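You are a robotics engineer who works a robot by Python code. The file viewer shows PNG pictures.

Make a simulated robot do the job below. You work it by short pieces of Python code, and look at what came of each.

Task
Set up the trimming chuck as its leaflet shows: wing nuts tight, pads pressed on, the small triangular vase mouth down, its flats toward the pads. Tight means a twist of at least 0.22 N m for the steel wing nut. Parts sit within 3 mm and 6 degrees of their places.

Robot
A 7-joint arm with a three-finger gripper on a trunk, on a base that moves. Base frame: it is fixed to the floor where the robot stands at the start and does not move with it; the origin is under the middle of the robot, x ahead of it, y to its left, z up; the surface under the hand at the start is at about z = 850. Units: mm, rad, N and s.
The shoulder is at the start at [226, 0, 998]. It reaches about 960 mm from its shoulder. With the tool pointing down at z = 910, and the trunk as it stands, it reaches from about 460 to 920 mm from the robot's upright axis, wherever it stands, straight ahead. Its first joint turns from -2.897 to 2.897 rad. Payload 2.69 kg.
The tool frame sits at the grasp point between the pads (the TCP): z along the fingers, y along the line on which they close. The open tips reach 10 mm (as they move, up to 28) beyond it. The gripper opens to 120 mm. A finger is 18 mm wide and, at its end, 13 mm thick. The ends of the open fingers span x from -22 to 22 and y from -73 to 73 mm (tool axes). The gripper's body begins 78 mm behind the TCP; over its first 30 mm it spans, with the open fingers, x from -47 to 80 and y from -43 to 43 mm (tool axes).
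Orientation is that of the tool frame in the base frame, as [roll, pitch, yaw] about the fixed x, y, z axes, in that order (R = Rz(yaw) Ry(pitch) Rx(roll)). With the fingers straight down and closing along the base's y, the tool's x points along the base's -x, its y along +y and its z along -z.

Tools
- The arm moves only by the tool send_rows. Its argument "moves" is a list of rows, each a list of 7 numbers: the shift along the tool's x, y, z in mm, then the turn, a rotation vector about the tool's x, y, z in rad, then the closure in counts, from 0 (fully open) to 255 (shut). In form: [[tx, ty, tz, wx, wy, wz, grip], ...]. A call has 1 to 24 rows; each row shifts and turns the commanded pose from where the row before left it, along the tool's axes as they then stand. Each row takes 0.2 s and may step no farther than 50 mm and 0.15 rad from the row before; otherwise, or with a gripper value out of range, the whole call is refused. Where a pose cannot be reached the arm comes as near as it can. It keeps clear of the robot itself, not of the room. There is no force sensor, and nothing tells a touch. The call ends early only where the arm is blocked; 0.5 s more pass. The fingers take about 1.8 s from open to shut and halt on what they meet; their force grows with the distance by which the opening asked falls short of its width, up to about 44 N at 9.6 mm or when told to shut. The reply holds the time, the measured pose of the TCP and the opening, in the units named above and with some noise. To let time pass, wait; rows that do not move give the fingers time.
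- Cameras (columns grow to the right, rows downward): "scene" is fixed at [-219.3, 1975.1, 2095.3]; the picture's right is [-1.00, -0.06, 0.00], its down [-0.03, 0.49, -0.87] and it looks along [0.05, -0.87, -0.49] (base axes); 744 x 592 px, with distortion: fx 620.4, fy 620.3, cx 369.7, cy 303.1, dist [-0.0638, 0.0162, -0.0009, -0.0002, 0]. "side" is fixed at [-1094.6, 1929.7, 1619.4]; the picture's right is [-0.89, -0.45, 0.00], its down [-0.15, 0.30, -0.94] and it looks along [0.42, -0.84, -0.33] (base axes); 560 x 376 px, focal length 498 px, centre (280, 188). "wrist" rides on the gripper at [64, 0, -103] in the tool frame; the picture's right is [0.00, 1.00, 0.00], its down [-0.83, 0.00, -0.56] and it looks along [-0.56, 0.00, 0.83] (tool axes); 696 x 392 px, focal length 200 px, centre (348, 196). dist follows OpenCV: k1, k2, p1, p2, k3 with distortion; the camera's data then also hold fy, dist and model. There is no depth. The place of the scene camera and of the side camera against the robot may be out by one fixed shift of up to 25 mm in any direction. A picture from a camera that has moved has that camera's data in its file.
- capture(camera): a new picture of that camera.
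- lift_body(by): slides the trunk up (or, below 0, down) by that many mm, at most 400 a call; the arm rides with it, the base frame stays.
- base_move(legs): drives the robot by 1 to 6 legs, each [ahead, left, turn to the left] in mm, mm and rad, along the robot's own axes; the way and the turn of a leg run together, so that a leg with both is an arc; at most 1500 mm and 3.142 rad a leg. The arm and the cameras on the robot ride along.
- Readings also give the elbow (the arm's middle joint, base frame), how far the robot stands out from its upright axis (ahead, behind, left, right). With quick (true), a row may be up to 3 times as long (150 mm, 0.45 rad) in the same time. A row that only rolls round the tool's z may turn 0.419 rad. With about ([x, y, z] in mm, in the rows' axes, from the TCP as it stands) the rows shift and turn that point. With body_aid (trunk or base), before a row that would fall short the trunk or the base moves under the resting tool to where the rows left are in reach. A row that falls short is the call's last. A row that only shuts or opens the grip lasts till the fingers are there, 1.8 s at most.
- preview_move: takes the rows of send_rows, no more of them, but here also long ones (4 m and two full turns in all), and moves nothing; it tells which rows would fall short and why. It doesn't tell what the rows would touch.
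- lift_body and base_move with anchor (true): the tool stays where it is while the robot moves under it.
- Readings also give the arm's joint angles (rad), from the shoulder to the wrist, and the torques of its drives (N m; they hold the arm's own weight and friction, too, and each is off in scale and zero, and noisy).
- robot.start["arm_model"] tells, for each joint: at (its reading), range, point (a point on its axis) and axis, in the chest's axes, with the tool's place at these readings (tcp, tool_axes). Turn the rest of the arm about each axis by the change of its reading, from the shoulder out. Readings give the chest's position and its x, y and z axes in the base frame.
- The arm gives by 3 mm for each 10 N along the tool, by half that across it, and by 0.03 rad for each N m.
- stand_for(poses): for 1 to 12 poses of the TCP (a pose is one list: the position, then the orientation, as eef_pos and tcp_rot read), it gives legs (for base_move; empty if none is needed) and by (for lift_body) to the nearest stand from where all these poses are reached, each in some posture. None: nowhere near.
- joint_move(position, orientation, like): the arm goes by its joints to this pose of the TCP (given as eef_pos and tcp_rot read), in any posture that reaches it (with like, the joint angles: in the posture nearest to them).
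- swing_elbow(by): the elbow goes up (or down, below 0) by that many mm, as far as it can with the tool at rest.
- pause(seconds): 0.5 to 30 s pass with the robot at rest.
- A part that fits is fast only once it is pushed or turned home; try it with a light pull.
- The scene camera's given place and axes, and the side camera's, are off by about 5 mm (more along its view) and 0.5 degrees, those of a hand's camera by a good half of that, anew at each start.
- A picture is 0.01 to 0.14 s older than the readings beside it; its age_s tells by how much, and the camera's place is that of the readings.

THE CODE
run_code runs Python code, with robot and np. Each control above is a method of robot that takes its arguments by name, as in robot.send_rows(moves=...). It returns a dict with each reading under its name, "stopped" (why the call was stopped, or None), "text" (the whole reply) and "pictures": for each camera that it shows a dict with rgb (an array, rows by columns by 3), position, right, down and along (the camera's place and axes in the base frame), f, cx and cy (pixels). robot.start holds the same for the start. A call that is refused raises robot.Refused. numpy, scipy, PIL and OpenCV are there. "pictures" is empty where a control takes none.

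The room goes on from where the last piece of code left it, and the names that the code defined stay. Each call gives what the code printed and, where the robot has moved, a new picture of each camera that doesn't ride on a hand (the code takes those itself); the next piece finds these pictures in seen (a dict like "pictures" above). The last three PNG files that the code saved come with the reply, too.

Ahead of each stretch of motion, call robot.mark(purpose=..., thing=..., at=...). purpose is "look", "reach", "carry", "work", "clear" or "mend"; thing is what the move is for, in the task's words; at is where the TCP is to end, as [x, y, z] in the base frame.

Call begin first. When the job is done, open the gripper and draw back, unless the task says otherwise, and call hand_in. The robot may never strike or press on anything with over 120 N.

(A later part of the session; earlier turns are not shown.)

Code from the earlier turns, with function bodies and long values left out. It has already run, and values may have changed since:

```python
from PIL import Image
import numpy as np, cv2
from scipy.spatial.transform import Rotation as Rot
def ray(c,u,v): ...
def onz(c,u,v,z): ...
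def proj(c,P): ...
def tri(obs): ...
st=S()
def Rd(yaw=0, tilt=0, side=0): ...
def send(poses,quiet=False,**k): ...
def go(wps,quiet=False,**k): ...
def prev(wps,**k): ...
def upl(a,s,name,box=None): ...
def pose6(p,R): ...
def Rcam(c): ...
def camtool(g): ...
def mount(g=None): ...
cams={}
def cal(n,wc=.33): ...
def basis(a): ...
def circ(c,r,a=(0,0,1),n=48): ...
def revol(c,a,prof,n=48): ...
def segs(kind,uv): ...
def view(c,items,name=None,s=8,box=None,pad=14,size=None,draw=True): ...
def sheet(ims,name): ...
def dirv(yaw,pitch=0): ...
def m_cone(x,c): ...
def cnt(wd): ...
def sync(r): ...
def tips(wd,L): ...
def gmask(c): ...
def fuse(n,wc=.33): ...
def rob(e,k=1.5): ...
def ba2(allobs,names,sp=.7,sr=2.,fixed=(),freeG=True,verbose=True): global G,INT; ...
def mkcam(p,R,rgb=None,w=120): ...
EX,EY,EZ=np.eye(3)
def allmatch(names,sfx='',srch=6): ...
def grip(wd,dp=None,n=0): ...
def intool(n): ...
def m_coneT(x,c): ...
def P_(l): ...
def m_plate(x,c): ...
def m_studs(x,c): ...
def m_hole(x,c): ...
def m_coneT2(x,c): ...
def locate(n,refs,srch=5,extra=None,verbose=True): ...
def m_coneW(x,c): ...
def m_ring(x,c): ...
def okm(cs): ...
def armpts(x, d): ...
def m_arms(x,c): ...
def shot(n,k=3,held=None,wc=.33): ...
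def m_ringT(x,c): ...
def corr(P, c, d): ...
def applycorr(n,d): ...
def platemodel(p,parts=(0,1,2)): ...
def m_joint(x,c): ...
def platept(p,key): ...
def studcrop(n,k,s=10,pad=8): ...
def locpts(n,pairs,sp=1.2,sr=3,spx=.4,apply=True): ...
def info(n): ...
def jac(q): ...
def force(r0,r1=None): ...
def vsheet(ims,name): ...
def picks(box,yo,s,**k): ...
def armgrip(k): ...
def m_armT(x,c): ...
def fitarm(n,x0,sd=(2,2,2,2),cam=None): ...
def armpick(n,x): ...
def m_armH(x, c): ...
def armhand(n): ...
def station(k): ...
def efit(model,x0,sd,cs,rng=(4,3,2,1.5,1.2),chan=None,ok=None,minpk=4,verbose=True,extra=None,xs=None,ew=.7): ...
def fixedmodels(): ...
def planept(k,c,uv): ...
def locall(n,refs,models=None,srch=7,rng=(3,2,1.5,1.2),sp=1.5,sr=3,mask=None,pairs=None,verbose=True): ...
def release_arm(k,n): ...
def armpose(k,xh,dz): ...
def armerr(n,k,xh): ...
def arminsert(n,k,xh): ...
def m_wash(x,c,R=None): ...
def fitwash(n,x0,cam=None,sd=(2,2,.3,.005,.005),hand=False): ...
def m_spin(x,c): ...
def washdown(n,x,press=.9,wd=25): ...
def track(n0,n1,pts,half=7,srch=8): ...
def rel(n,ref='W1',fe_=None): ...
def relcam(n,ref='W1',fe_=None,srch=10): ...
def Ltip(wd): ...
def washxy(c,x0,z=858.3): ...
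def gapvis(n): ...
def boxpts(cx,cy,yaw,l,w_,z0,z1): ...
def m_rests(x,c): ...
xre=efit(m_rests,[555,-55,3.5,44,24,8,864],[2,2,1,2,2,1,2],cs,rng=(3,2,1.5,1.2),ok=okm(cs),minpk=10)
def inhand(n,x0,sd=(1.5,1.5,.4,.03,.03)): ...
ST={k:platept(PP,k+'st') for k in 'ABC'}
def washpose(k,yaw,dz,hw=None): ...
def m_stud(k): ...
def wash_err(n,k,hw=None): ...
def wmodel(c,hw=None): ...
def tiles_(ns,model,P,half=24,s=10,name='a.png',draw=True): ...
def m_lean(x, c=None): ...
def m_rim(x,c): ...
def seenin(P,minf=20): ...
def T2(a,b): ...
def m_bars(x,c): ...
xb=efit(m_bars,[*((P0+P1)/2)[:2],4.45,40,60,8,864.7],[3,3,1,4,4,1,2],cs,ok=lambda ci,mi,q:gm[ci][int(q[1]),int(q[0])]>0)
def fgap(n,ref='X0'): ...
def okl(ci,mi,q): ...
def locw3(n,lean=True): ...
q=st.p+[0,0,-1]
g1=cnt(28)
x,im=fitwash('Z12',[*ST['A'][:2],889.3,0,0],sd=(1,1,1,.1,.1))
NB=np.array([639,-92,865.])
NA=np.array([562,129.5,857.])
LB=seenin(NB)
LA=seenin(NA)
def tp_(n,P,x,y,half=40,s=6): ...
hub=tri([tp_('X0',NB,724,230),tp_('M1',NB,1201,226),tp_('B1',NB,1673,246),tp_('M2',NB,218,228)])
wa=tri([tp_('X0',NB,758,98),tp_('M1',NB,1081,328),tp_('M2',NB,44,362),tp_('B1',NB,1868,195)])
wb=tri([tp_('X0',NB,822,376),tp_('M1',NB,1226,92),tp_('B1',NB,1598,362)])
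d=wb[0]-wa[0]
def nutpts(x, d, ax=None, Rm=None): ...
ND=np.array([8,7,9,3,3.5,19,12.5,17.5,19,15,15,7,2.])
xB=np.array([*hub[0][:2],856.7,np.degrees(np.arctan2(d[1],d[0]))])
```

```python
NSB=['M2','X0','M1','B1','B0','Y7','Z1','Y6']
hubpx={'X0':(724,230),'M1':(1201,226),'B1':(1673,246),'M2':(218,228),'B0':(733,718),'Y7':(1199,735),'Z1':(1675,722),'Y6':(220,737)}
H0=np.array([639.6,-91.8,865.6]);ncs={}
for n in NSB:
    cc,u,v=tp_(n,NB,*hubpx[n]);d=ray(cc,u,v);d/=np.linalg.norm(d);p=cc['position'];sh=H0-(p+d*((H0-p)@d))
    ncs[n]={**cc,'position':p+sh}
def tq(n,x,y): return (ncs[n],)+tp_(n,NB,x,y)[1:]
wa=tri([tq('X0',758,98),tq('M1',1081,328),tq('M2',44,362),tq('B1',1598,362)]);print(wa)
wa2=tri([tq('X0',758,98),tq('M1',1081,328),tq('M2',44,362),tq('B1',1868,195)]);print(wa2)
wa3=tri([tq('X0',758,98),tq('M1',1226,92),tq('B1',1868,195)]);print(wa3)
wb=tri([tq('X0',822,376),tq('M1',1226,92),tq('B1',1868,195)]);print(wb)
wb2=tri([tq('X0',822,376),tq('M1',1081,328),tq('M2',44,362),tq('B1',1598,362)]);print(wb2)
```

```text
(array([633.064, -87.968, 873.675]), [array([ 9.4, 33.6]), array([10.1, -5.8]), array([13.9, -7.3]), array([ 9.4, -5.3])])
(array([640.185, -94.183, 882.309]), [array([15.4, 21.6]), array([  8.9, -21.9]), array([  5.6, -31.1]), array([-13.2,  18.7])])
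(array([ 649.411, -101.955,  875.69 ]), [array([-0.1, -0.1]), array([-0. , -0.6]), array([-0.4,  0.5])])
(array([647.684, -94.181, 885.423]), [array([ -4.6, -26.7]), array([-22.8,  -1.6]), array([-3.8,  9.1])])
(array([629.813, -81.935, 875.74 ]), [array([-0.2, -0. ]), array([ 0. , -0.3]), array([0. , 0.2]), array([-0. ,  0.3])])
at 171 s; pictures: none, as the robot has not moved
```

```python
d=wb2[0]-wa3[0];az=np.degrees(np.arctan2(d[1],d[0]));print(az,np.linalg.norm(d)/2)
ND=np.array([7.5,7,9,3.2,3.,19,11.5,16.5,17.5,14,14,7,2.])
xB=np.array([639.6,-91.8,856.7,az])
cs=[ncs[n] for n in NSB];gm=[gmask({**c,'held':None}) for c in cs]
def nutm(x,c):
    L=nutpts([*x[:2],856.7,x[2]],x[3:]);return [L[i] for i in (1,2,3,4,5,6,0)]
xx=efit(nutm,[*xB[:2],az,*ND],[.5,.5,2,.7,.5,1,.4,.5,1,1,1,1,2,2,2,2],cs,rng=(2,1.5,1.2),minpk=8,ok=lambda ci,mi,q:gm[ci][int(q[1]),int(q[0])]>0)
ND=xx[3:].copy();xB=np.array([*xx[:2],856.7,xx[2]])
for n in NSB: cams[n+'n']=ncs[n]
tiles_([n+'n' for n in NSB],nutpts(xB,ND),NB,half=40,s=6)
```

```text
134.3895379749209 14.007492453851654
fit [639.535 -91.873 134.221   7.844   7.353   8.975   3.694   3.416  18.85   11.052  17.051  18.117  12.343  14.129   4.129   1.651] 
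  sd [0.019 0.02  0.098 0.041 0.026 0.045 0.035 0.049 0.047 0.065 0.061 0.107 0.33  0.226 0.214 0.186] n 2078 medres 0.27
at 171 s; pictures: a.png
```

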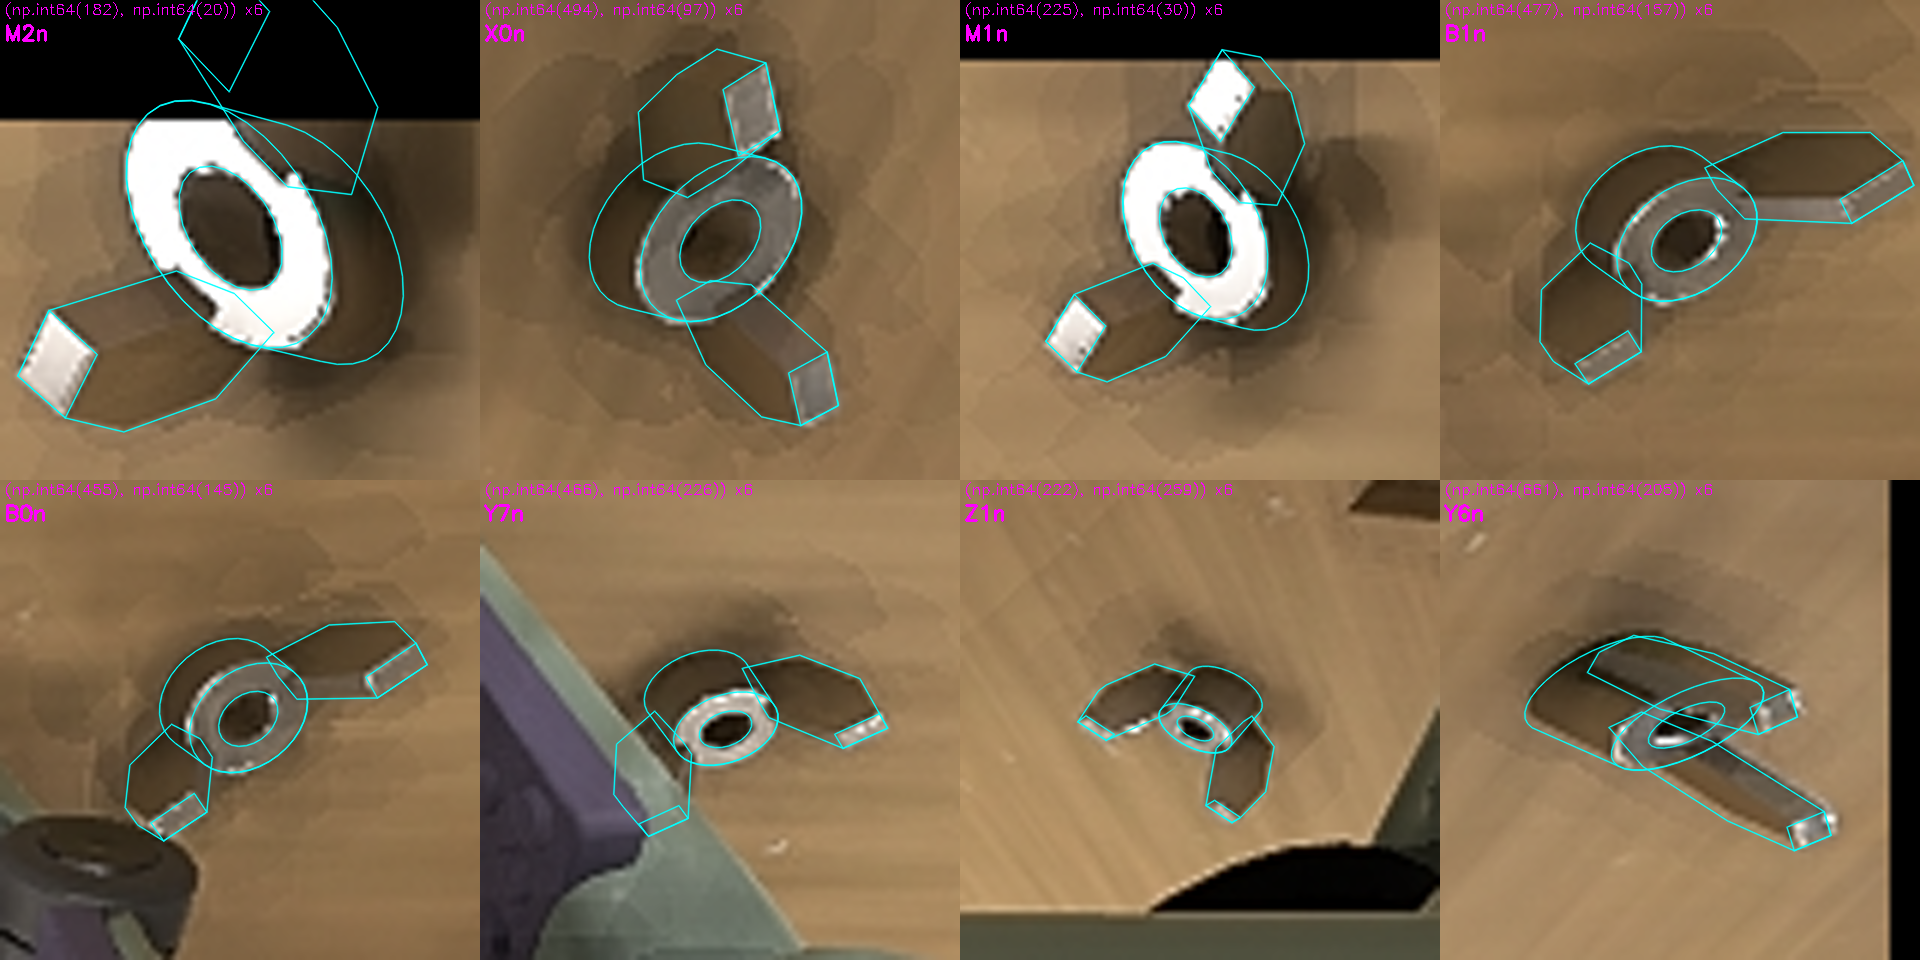

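```python
NSA=['B10','X1','B9a','B9','B1','B14','M4','B0']
hubA=tri([tp_('B10',NA,250,241),tp_('X1',NA,726,250),tp_('B9',NA,1688,243),tp_('B14',NA,716,723),tp_('M4',NA,1202,724)]);print(hubA)
w1_=tri([tp_('B10',NA,343,133),tp_('B9',NA,1745,142),tp_('M4',NA,1358,707)]);w2_=tri([tp_('B10',NA,304,380),tp_('B9',NA,1731,358),tp_('M4',NA,1161,828)]);print(w1_,w2_)
d=w1_[0]-w2_[0];az=np.degrees(np.arctan2(d[1],d[0]));print(az)
cs=[cams[n] for n in NSA];gm=[gmask({**c,'held':None}) for c in cs]
xA=efit(lambda x,c:nutpts(x,ND)[1:],[*hubA[0][:2],hubA[0][2]-9,az],[1,1,1,4],cs,rng=(2,1.5,1.2),minpk=8,ok=lambda ci,mi,q:gm[ci][int(q[1]),int(q[0])]>0)
def m_left(x,c):
    p=np.array([562,x[0],x[1]]);v=dirv(x[2]);return [('line',np.array([p+v*t for t in np.linspace(-50,60,8)]))]
print([onz(*tp_('B10',NA,x_,y_),848.3).round(1) for x_,y_ in [(300,0),(478,160)]],[onz(*tp_('B14',NA,x_,y_),848.3).round(1) for x_,y_ in [(530,545),(775,950)]],[onz(*tp_('X1',NA,x_,y_),860).round(1) for x_,y_ in [(682,0),(482,400)]],[onz(*tp_('B1',NA,x_,y_),860).round(1) for x_,y_ in [(225,482),(478,945)]])
tiles_(NSA,nutpts(xA,ND),NA,half=40,s=6)
for lo in (0,-15,200,230,260,300,330):
    print(lo,end=' ');prev([(st.p,Rd(y),None) for y in np.linspace(150,lo,4)[1:]])
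```

```text
(array([562.199, 129.313, 857.727]), [array([-0.5,  0.1]), array([ 0.1, -0.7]), array([-0.5, -0.2]), array([0.1, 0.2]), array([0.7, 0.5])])
(array([572.357, 120.574, 865.884]), [array([-0.7, -0.6]), array([0. , 0.3]), array([0.1, 0.5])]) (array([550.298, 137.079, 867.753]), [array([-0.3, -0.1]), array([-0.1, -0.1]), array([0.1, 0.3])])
-36.802639393024364
fit [562.196 129.305 849.216 -34.109] 
  sd [0.035 0.029 0.038 0.143] n 1758 medres 0.34
[array([575. , 109.1, 848.3]), array([540.5, 105.4, 848.3])] [array([539.6, 105.8, 848.3]), array([620.1, 108.4, 848.3])] [array([535.5, 104.6, 860. ]), array([584. , 109.4, 860. ])] [array([606. , 112.9, 860. ]), array([515.4, 105.5, 860. ])]
0 every row is in reach
-15 would fall short: row 23, 24 (row 23: joint 6, 7 at its end (1 is at the shoulder); short by 1.0 mm and 0.052 rad; another posture of the arm reaches the last pose; with body_aid the robot looks for a place from which the rows are in reach)
200 every row is in reach
230 every row is in reach
260 every row is in reach
300 every row is in reach
330 every row is in reach
at 171 s; pictures: scene, side, a.png
```

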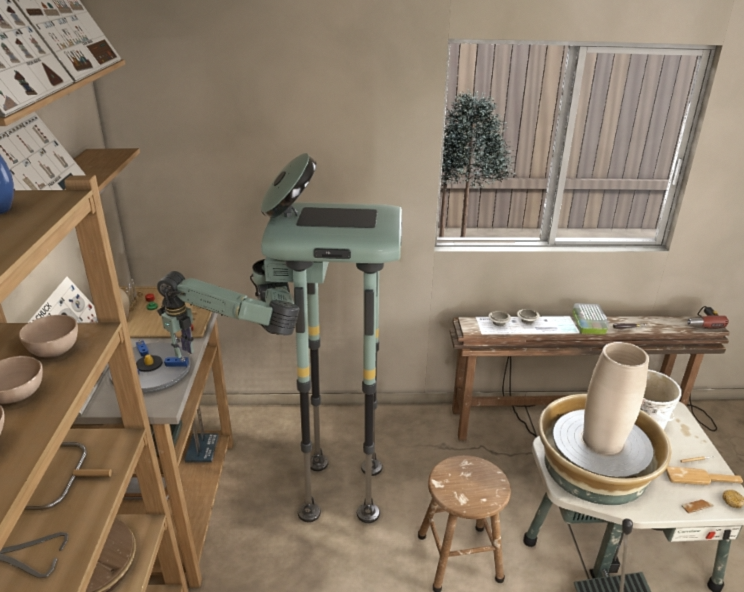

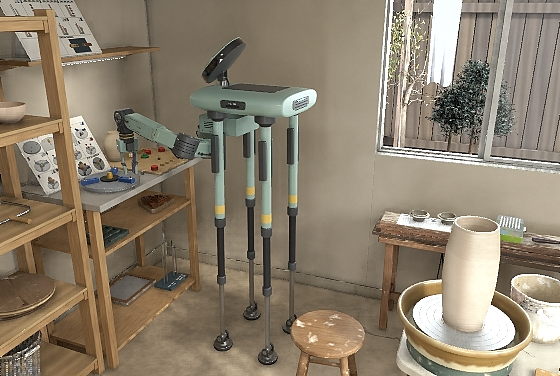

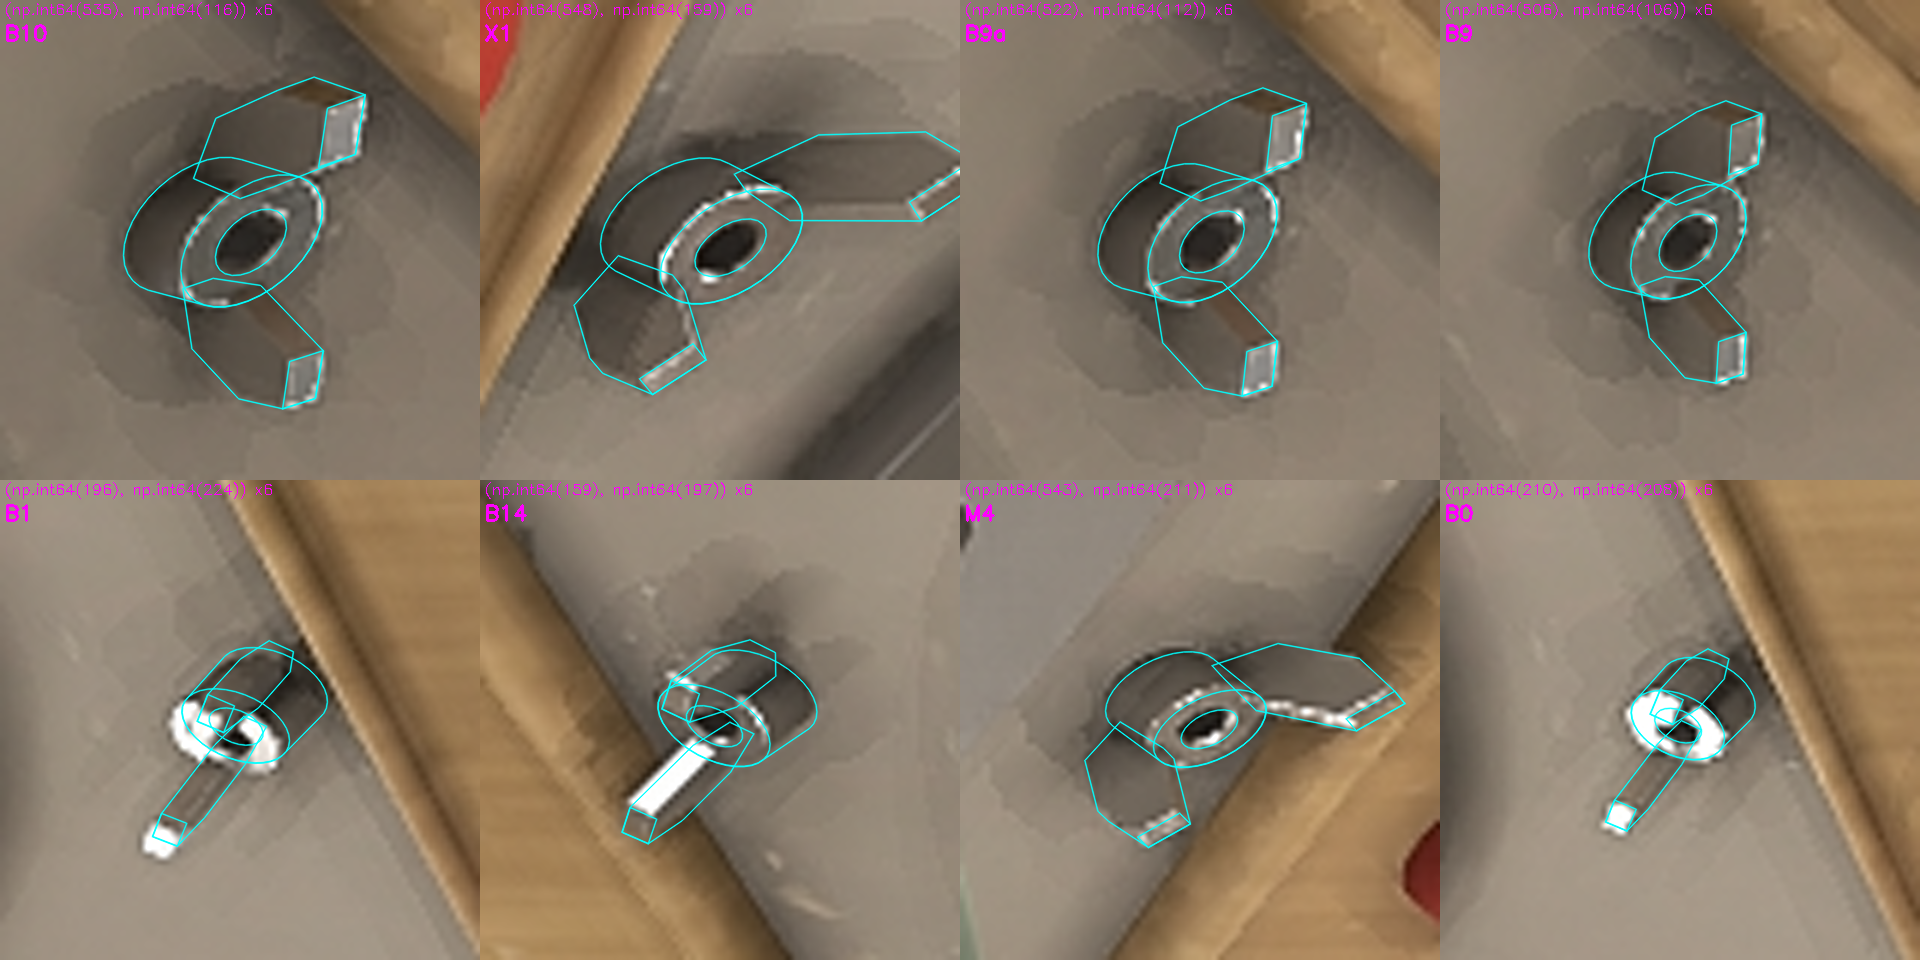

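```python
xA[2]=848.9
Rn=Rd(302);pn=xA[:3]+[0,0,30.3]-Rn@np.array([0,.55,0])
robot.mark(purpose='reach',thing='wing nut',at=[float(v) for v in pn])
wps=[([505,250,955],Rd(195),cnt(24)),([552,145,940],Rd(280),None),(pn+[0,0,24],Rn,None)]
prev(wps+[(pn,None,None)])
r=go(wps,step=30,rot=.145,blend=30)
c=shot('N0');locall('N0',[],models=fixedmodels()+m_rests(xre,None)+m_bars(xb,None))
def fitnut(n,x0,sd=(2,2,.3,4),cam=None,parts=(1,2,3,4,5,6)):
    c=cam or cams[n];m=gmask({**c,'held':None,'w':c['w']+2})
    f=lambda x,c:[nutpts(x,ND)[i] for i in parts]
    x=efit(f,x0,sd,[c],rng=(3,2,1.5,1.2),minpk=8,ok=lambda ci,mi,q:m[int(q[1]),int(q[0])]>0)
    L=nutpts(x,ND);Image.fromarray(np.hstack([view(c,L,s=12,pad=18),view(c,L,s=12,pad=18,draw=False)])).save('b.png')
    print('nut in tool',(c['tR'].T@(x[:3]-c['tp'])).round(2));return x
x=fitnut('N0',xA);upl(c['rgb'],2.5,'a.png')
```

```text
every row is in reach
t 175.5 pos [562.7, 129.2, 902.3] err [ 0.97   0.186 -0.9  ] rot err [-5.  2. -3.] w 23.9 stop None
   q [-1.562, 1.939, 1.332, 2.206, 1.131, 1.534, -2.806] tq [0.51, 11.45, -8.16, -5.77, 0.06, 0.3, -0.18] elbow [263.3, 332.5, 1135.3]
matches 0 pts-only d [0. 0. 0. 0. 0. 0.] joint d [ 0.85 -0.68 -0.51 -3.55  1.36  3.29] med None
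N0 tp [563.13 128.96 902.46] vs cmd [ 1.4  -0.05 -0.74] [-6.5  3.5  1.7] vs tcp [ 0.4 -0.2  0.2] vs cam [ 0.7 -1.8 -1. ]
fit [562.626 128.836 848.855 -33.788] 
  sd [0.104 0.124 0.286 0.38 ] n 203 medres 0.22
nut in tool [ 0.36 -0.15 53.61]
at 175 s; pictures: scene, side, b.png, a.png
```

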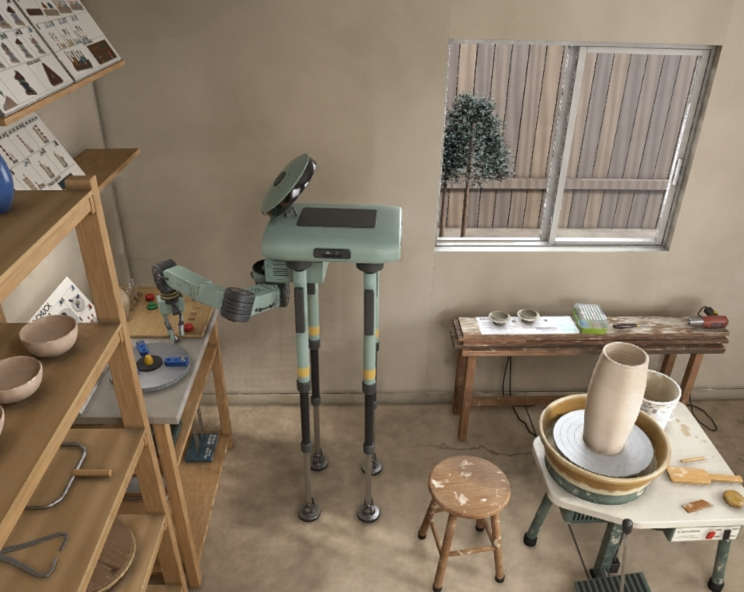

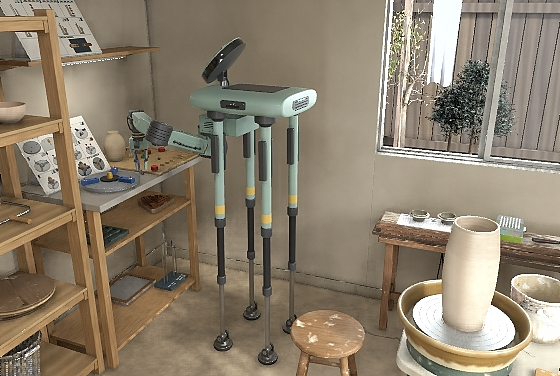

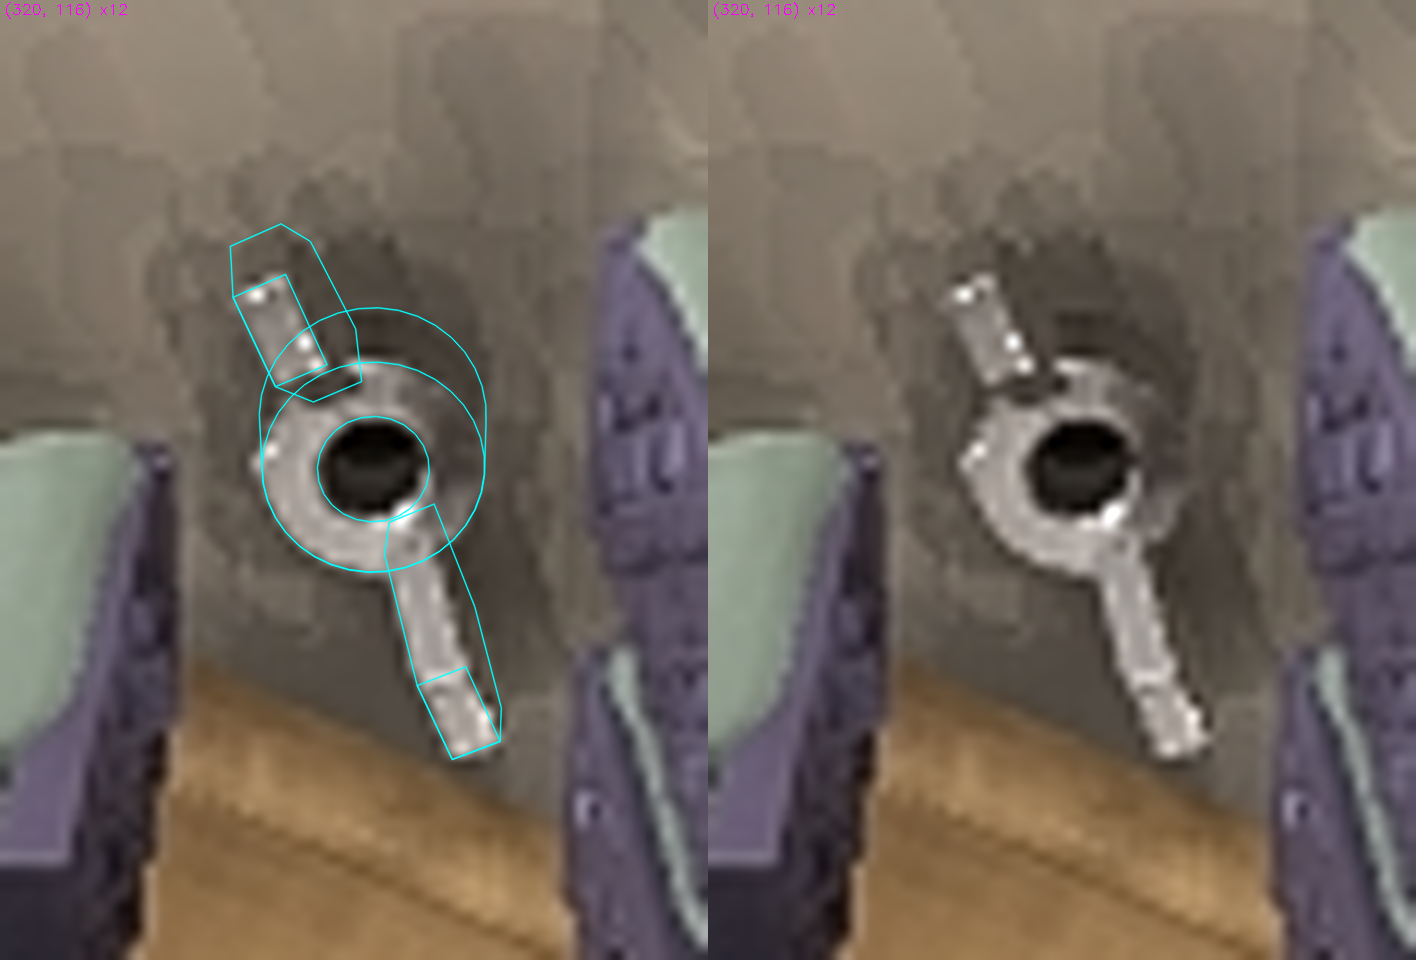

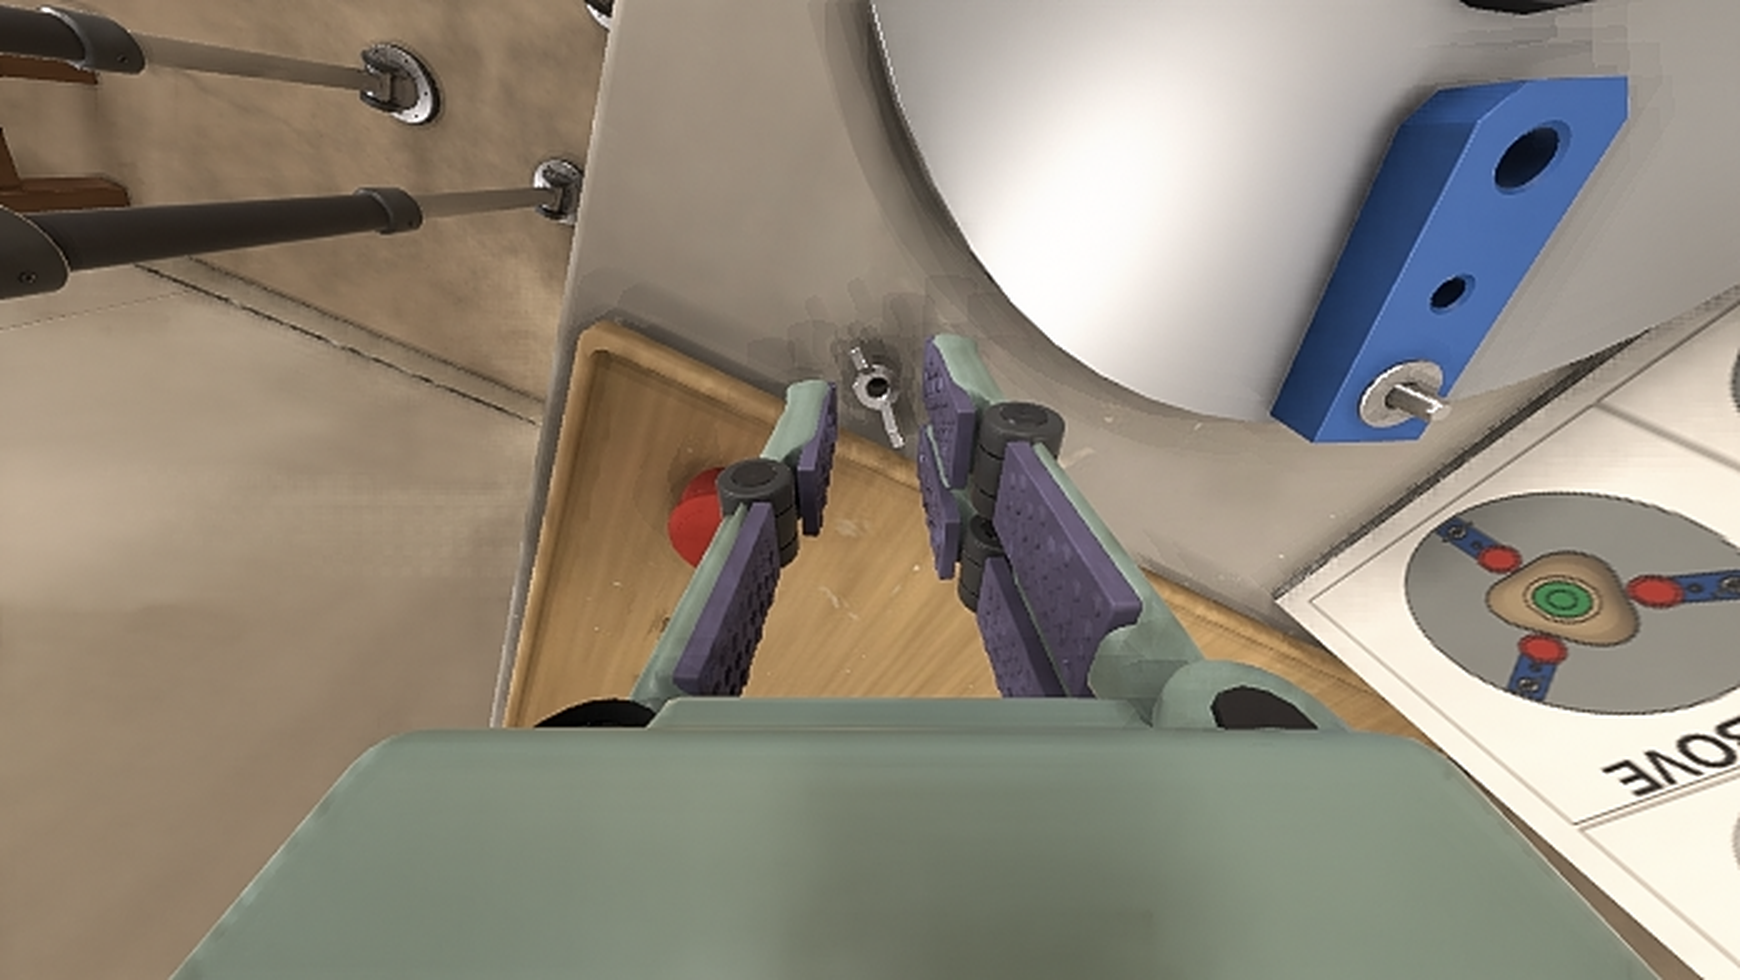

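```python
r_free=st.last
q=st.p+st.R@np.array([.3,-.3,0])+[0,0,-23.2]
r=go([(q,None,None)],step=9)
force(r_free)
c=shot('N1');locall('N1',[],models=fixedmodels()+m_rests(xre,None)+m_bars(xb,None));x=fitnut('N1',x)
t=c['tR'].T@(x[:3]-c['tp'])
if abs(t[0])<1.6 and abs(t[1]-.5)<1.8 and 29.3<t[2]<31.6:
    r=send([(q,st.R,cnt(17)),(q,st.R,238)])
    c=shot('N2')
def nut_tool(x,d=None):
    # x: base centre in tool, wing angle (deg, ccw seen from above, relative to tool x), tilts about tool x,y (rad)
    Rm=Rot.from_rotvec([x[4],x[5],0]).as_matrix()@np.diag([1.,-1,-1])
    return nutpts([*x[:3],x[3]],ND if d is None else d,Rm=Rm)
def fitheld(n,x0,sd=(1,1,.4,5,.03,.03),parts=(1,2,3,4,5,6)):
    c=intool(n);m=gmask({**c,'held':None,'w':c['w']+2.5})
    x=efit(lambda x,c:[nut_tool(x)[i] for i in parts],x0,sd,[c],rng=(3,2,1.5,1.2),minpk=8,ok=lambda ci,mi,q:m[int(q[1]),int(q[0])]>0)
    L=nut_tool(x);Image.fromarray(np.hstack([view(c,L,s=12,pad=18),view(c,L,s=12,pad=18,draw=False)])).save('a.png');return x
if 'N2' in cams: hn=fitheld('N2',[0,.55,t[2],15,0,0])
```

```text
t 176.6 pos [560.9, 129.1, 880.3] err [-0.417 -0.009  0.3  ] rot err [-1. -0. -7.] w 23.9 stop None
   q [-1.562, 1.922, 1.381, 2.234, 1.178, 1.499, -2.815] tq [0.97, 10.72, -8.14, -5.29, 0.02, 0.17, -0.2] elbow [264.3, 335.6, 1127.2]
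  force on hand [-0.2  0.8  1.1] dtq [ 0.46 -0.73  0.02  0.48 -0.04 -0.13 -0.02]
matches 0 pts-only d [0. 0. 0. 0. 0. 0.] joint d [ 1.24  0.48  0.7  -2.38  1.03  3.07] med None
N1 tp [562.32 130.32 881.02] vs cmd [1.   1.21 1.02] [-2.9  2.5 -1.5] vs tcp [1.4 1.2 0.7] vs cam [ 1.3 -1.   0.4]
fit [562.609 128.71  848.808 -33.627] 
  sd [0.099 0.129 0.276 0.277] n 240 medres 0.19
nut in tool [-1.48 -0.48 32.21]
at 177 s; pictures: scene, side, b.png
```

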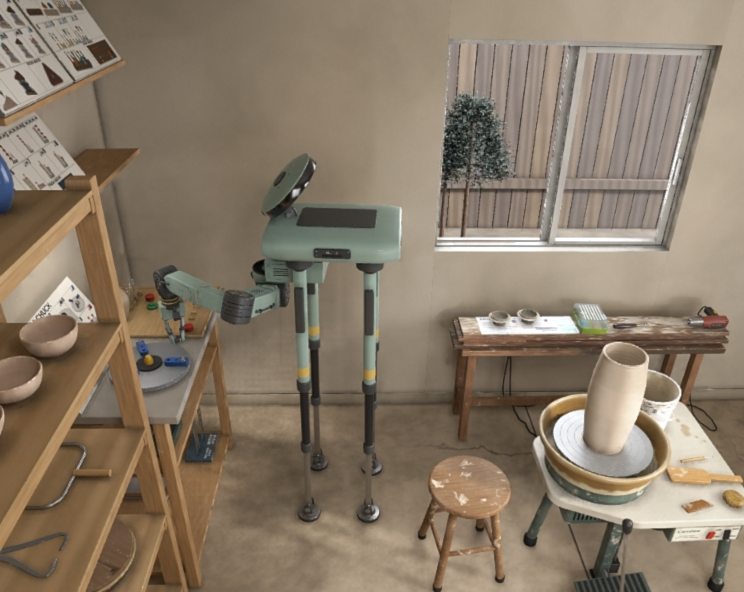

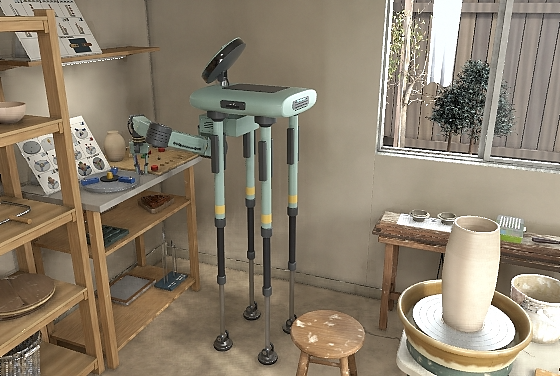

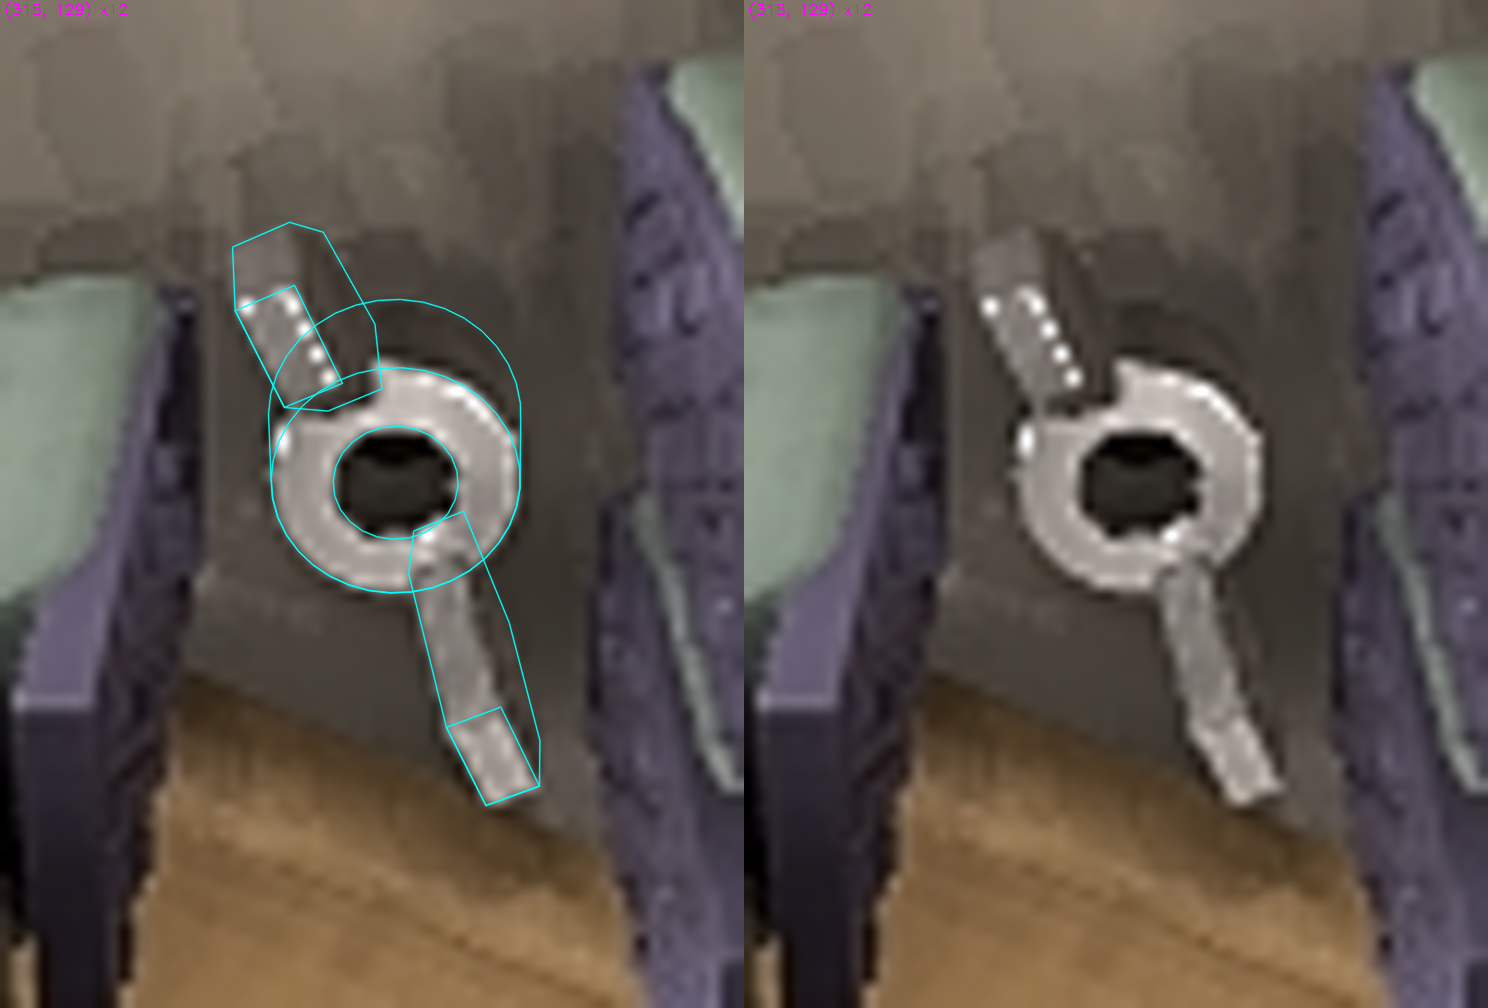

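```python
q=st.p+st.R@np.array([-1.3,-.7,1.7])
r=send([(q,st.R,cnt(22)),(q,st.R,cnt(17)),(q,st.R,238)])
c=shot('N2');locall('N2',[],models=fixedmodels()+m_rests(xre,None)+m_bars(xb,None))
hn=fitheld('N2',[0,.55,c['tp'][2]-848.85,15,0,0]);force(r_free)
```

```text
t 178.1 pos [561.7, 128.5, 880.0] err [0.288 0.864 1.7  ] rot err [-0. -2. -7.] w 13.9 stop None
   q [-1.56, 1.922, 1.386, 2.238, 1.183, 1.494, -2.819] tq [0.68, 10.74, -7.87, -5.35, -0.05, 0.31, -0.11] elbow [264.3, 335.6, 1127.2]
matches 0 pts-only d [0. 0. 0. 0. 0. 0.] joint d [ 1.06  0.14 -0.4  -2.5   2.64  2.79] med None
N2 tp [562.35 128.97 878.5 ] vs cmd [0.94 1.33 0.2 ] [-2.3  2.1 -1.5] vs tcp [ 0.7  0.5 -1.5] vs cam [ 1.6 -1.4  0.1]
fit [-0.923  0.187 29.595 14.858  0.034 -0.009] 
  sd [0.255 0.167 0.365 0.33  0.011 0.01 ] n 212 medres 0.28
  force on hand [0.3 0.5 1.3] dtq [ 0.17 -0.71  0.29  0.42 -0.11  0.01  0.07]
at 178 s; pictures: scene, side, a.png
```

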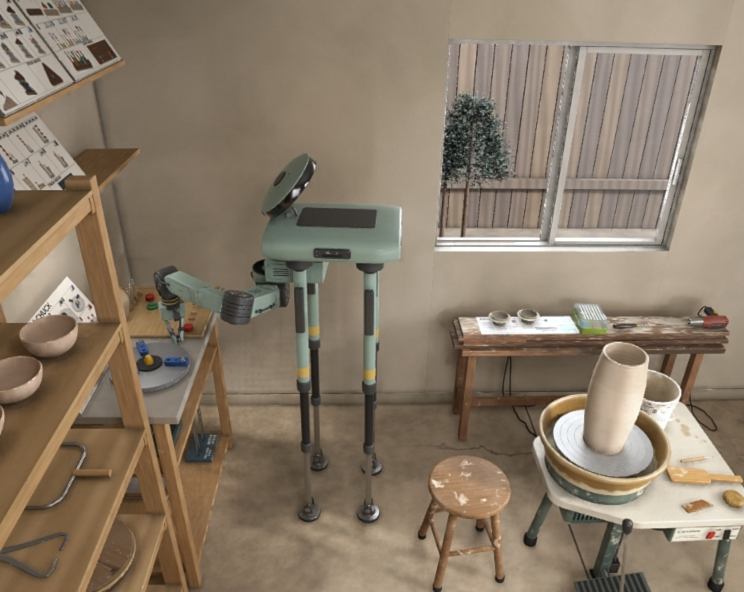

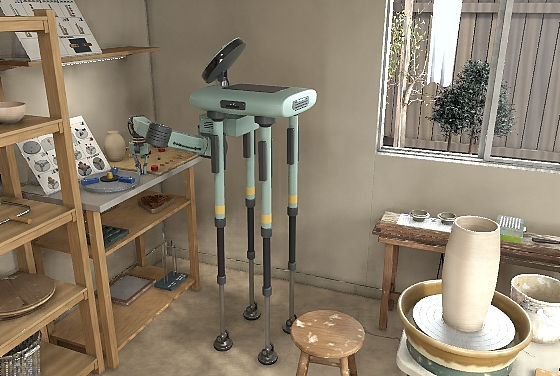

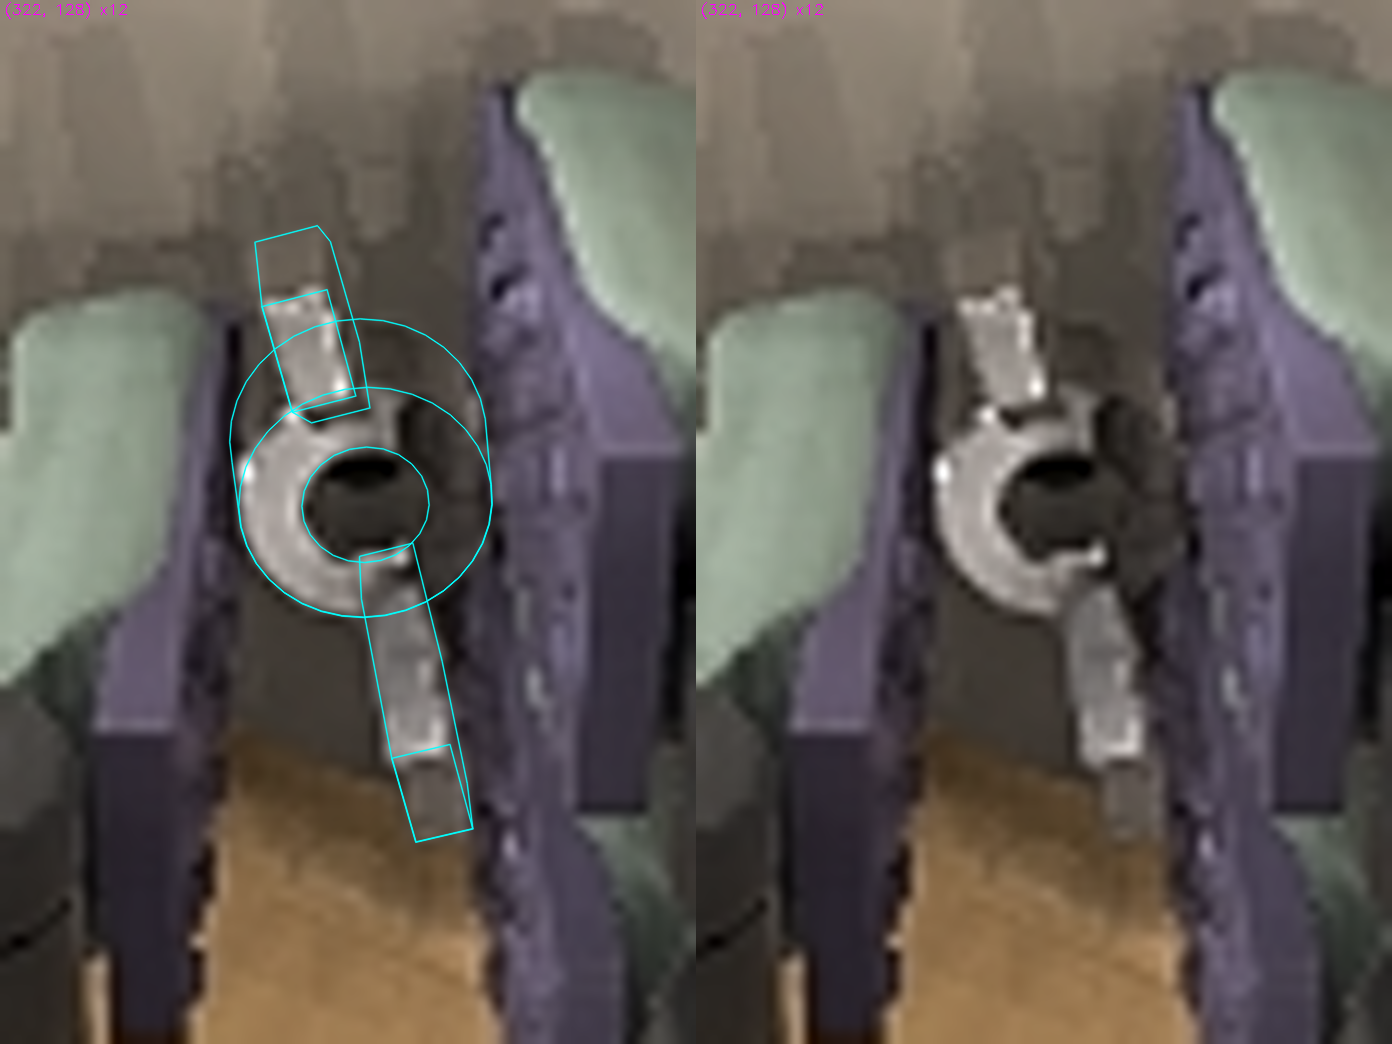

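```python
HN=hn[:3].copy()
def nutpose(k,yaw,dz,h=None):
    R=Rd(yaw);return ST[k]+[0,0,dz]-R@(HN if h is None else h),R
pA,RA=nutpose('A',322,9)
robot.mark(purpose='carry',thing='wing nut',at=[float(v) for v in nutpose('A',322,-1)[0]])
wps=[(st.p+[0,0,45],None,None),(pA+[15,-40,18],Rd(316),None),(pA,RA,None)]
prev(wps)
r=go(wps,step=35,blend=25)
def heldnut(h): return np.vstack([P for k,P in nut_tool(h)])
c=shot('N3',held=heldnut(hn));locall('N3',[])
hn=fitheld('N3',hn);HN=hn[:3].copy()
def nut_err(n,k,h=None):
    c=cams[n];e=c['tp']+c['tR']@(HN if h is None else h)-ST[k];print('nut base rel stud top',e.round(2),'tool',(c['tR'].T@e).round(2));return e
e=nut_err('N3','A');upl(c['rgb'],2.5,'c.png')
def nutview(n,k,h,name='b.png'):
    c=cams[n];L=m_stud(k)+[('loop',circ([*ST[k][:2],889.3],9,n=36))]+[(kk,P@c['tR'].T+c['tp']) for kk,P in nut_tool(h)[1:3]]
    Image.fromarray(np.hstack([view(c,L,s=14,box=(320,128,385,200)),view(c,L,s=14,box=(320,128,385,200),draw=False)])).save(name)
nutview('N3','A',hn);print(r['text'])
```

```text
every row is in reach
t 180.1 pos [483.7, 298.2, 935.5] err [ 0.063  3.385 -2.902] rot err [-5. -4. -2.] w 13.9 stop None
   q [-1.965, 1.887, 1.271, 2.059, 1.147, 1.672, -2.639] tq [0.58, 12.34, -8.41, -5.64, 0.07, 0.14, -0.11] elbow [129.3, 325.4, 1121.2]
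matches 0 pts-only d [0. 0. 0. 0. 0. 0.] joint d [ 1.15  0.73 -0.88  0.97  1.56  0.2 ] med None
N3 tp [484.76 298.26 936.  ] vs cmd [ 1.12  3.44 -2.41] [-1.4  0.3 -0.8] vs tcp [1.1 0.1 0.5] vs cam [ 1.3 -1.3 -0.8]
fit [-1.083 -0.14  29.591 14.462  0.05  -0.016] 
  sd [0.259 0.165 0.368 0.328 0.011 0.011] n 219 medres 0.32
nut base rel stud top [1.04 3.04 6.6 ] tool [ 1.05  3.03 -6.6 ]
clock: 180.1
eef_pos: [483.7, 298.2, 935.5]
tcp_rot: [-3.14, 0.006, 2.476]
gripper_width: 13.9
joint angles: [-1.965, 1.887, 1.271, 2.059, 1.147, 1.672, -2.639]
joint torques: [0.58, 12.34, -8.41, -5.64, 0.07, 0.14, -0.11]
elbow: [129.3, 325.4, 1121.2]
joints allow a turn about the tool's z of: [5.76, -0.349]
trunk travel left (down, up): [-575.0, 38.0]
robot x, y, heading: [-1.7, 0.5, 0.001]
stands out: [531.0, 306.0, 395.0, 306.0]
chest position: [126.5, 0.8, 999.1]
chest axes: [[1.0, 0.0, 0.0], [0.0, 1.0, -0.0001], [0.0, 0.0001, 1.0]]
at 180 s; pictures: scene, side, a.png, c.png, b.png
```

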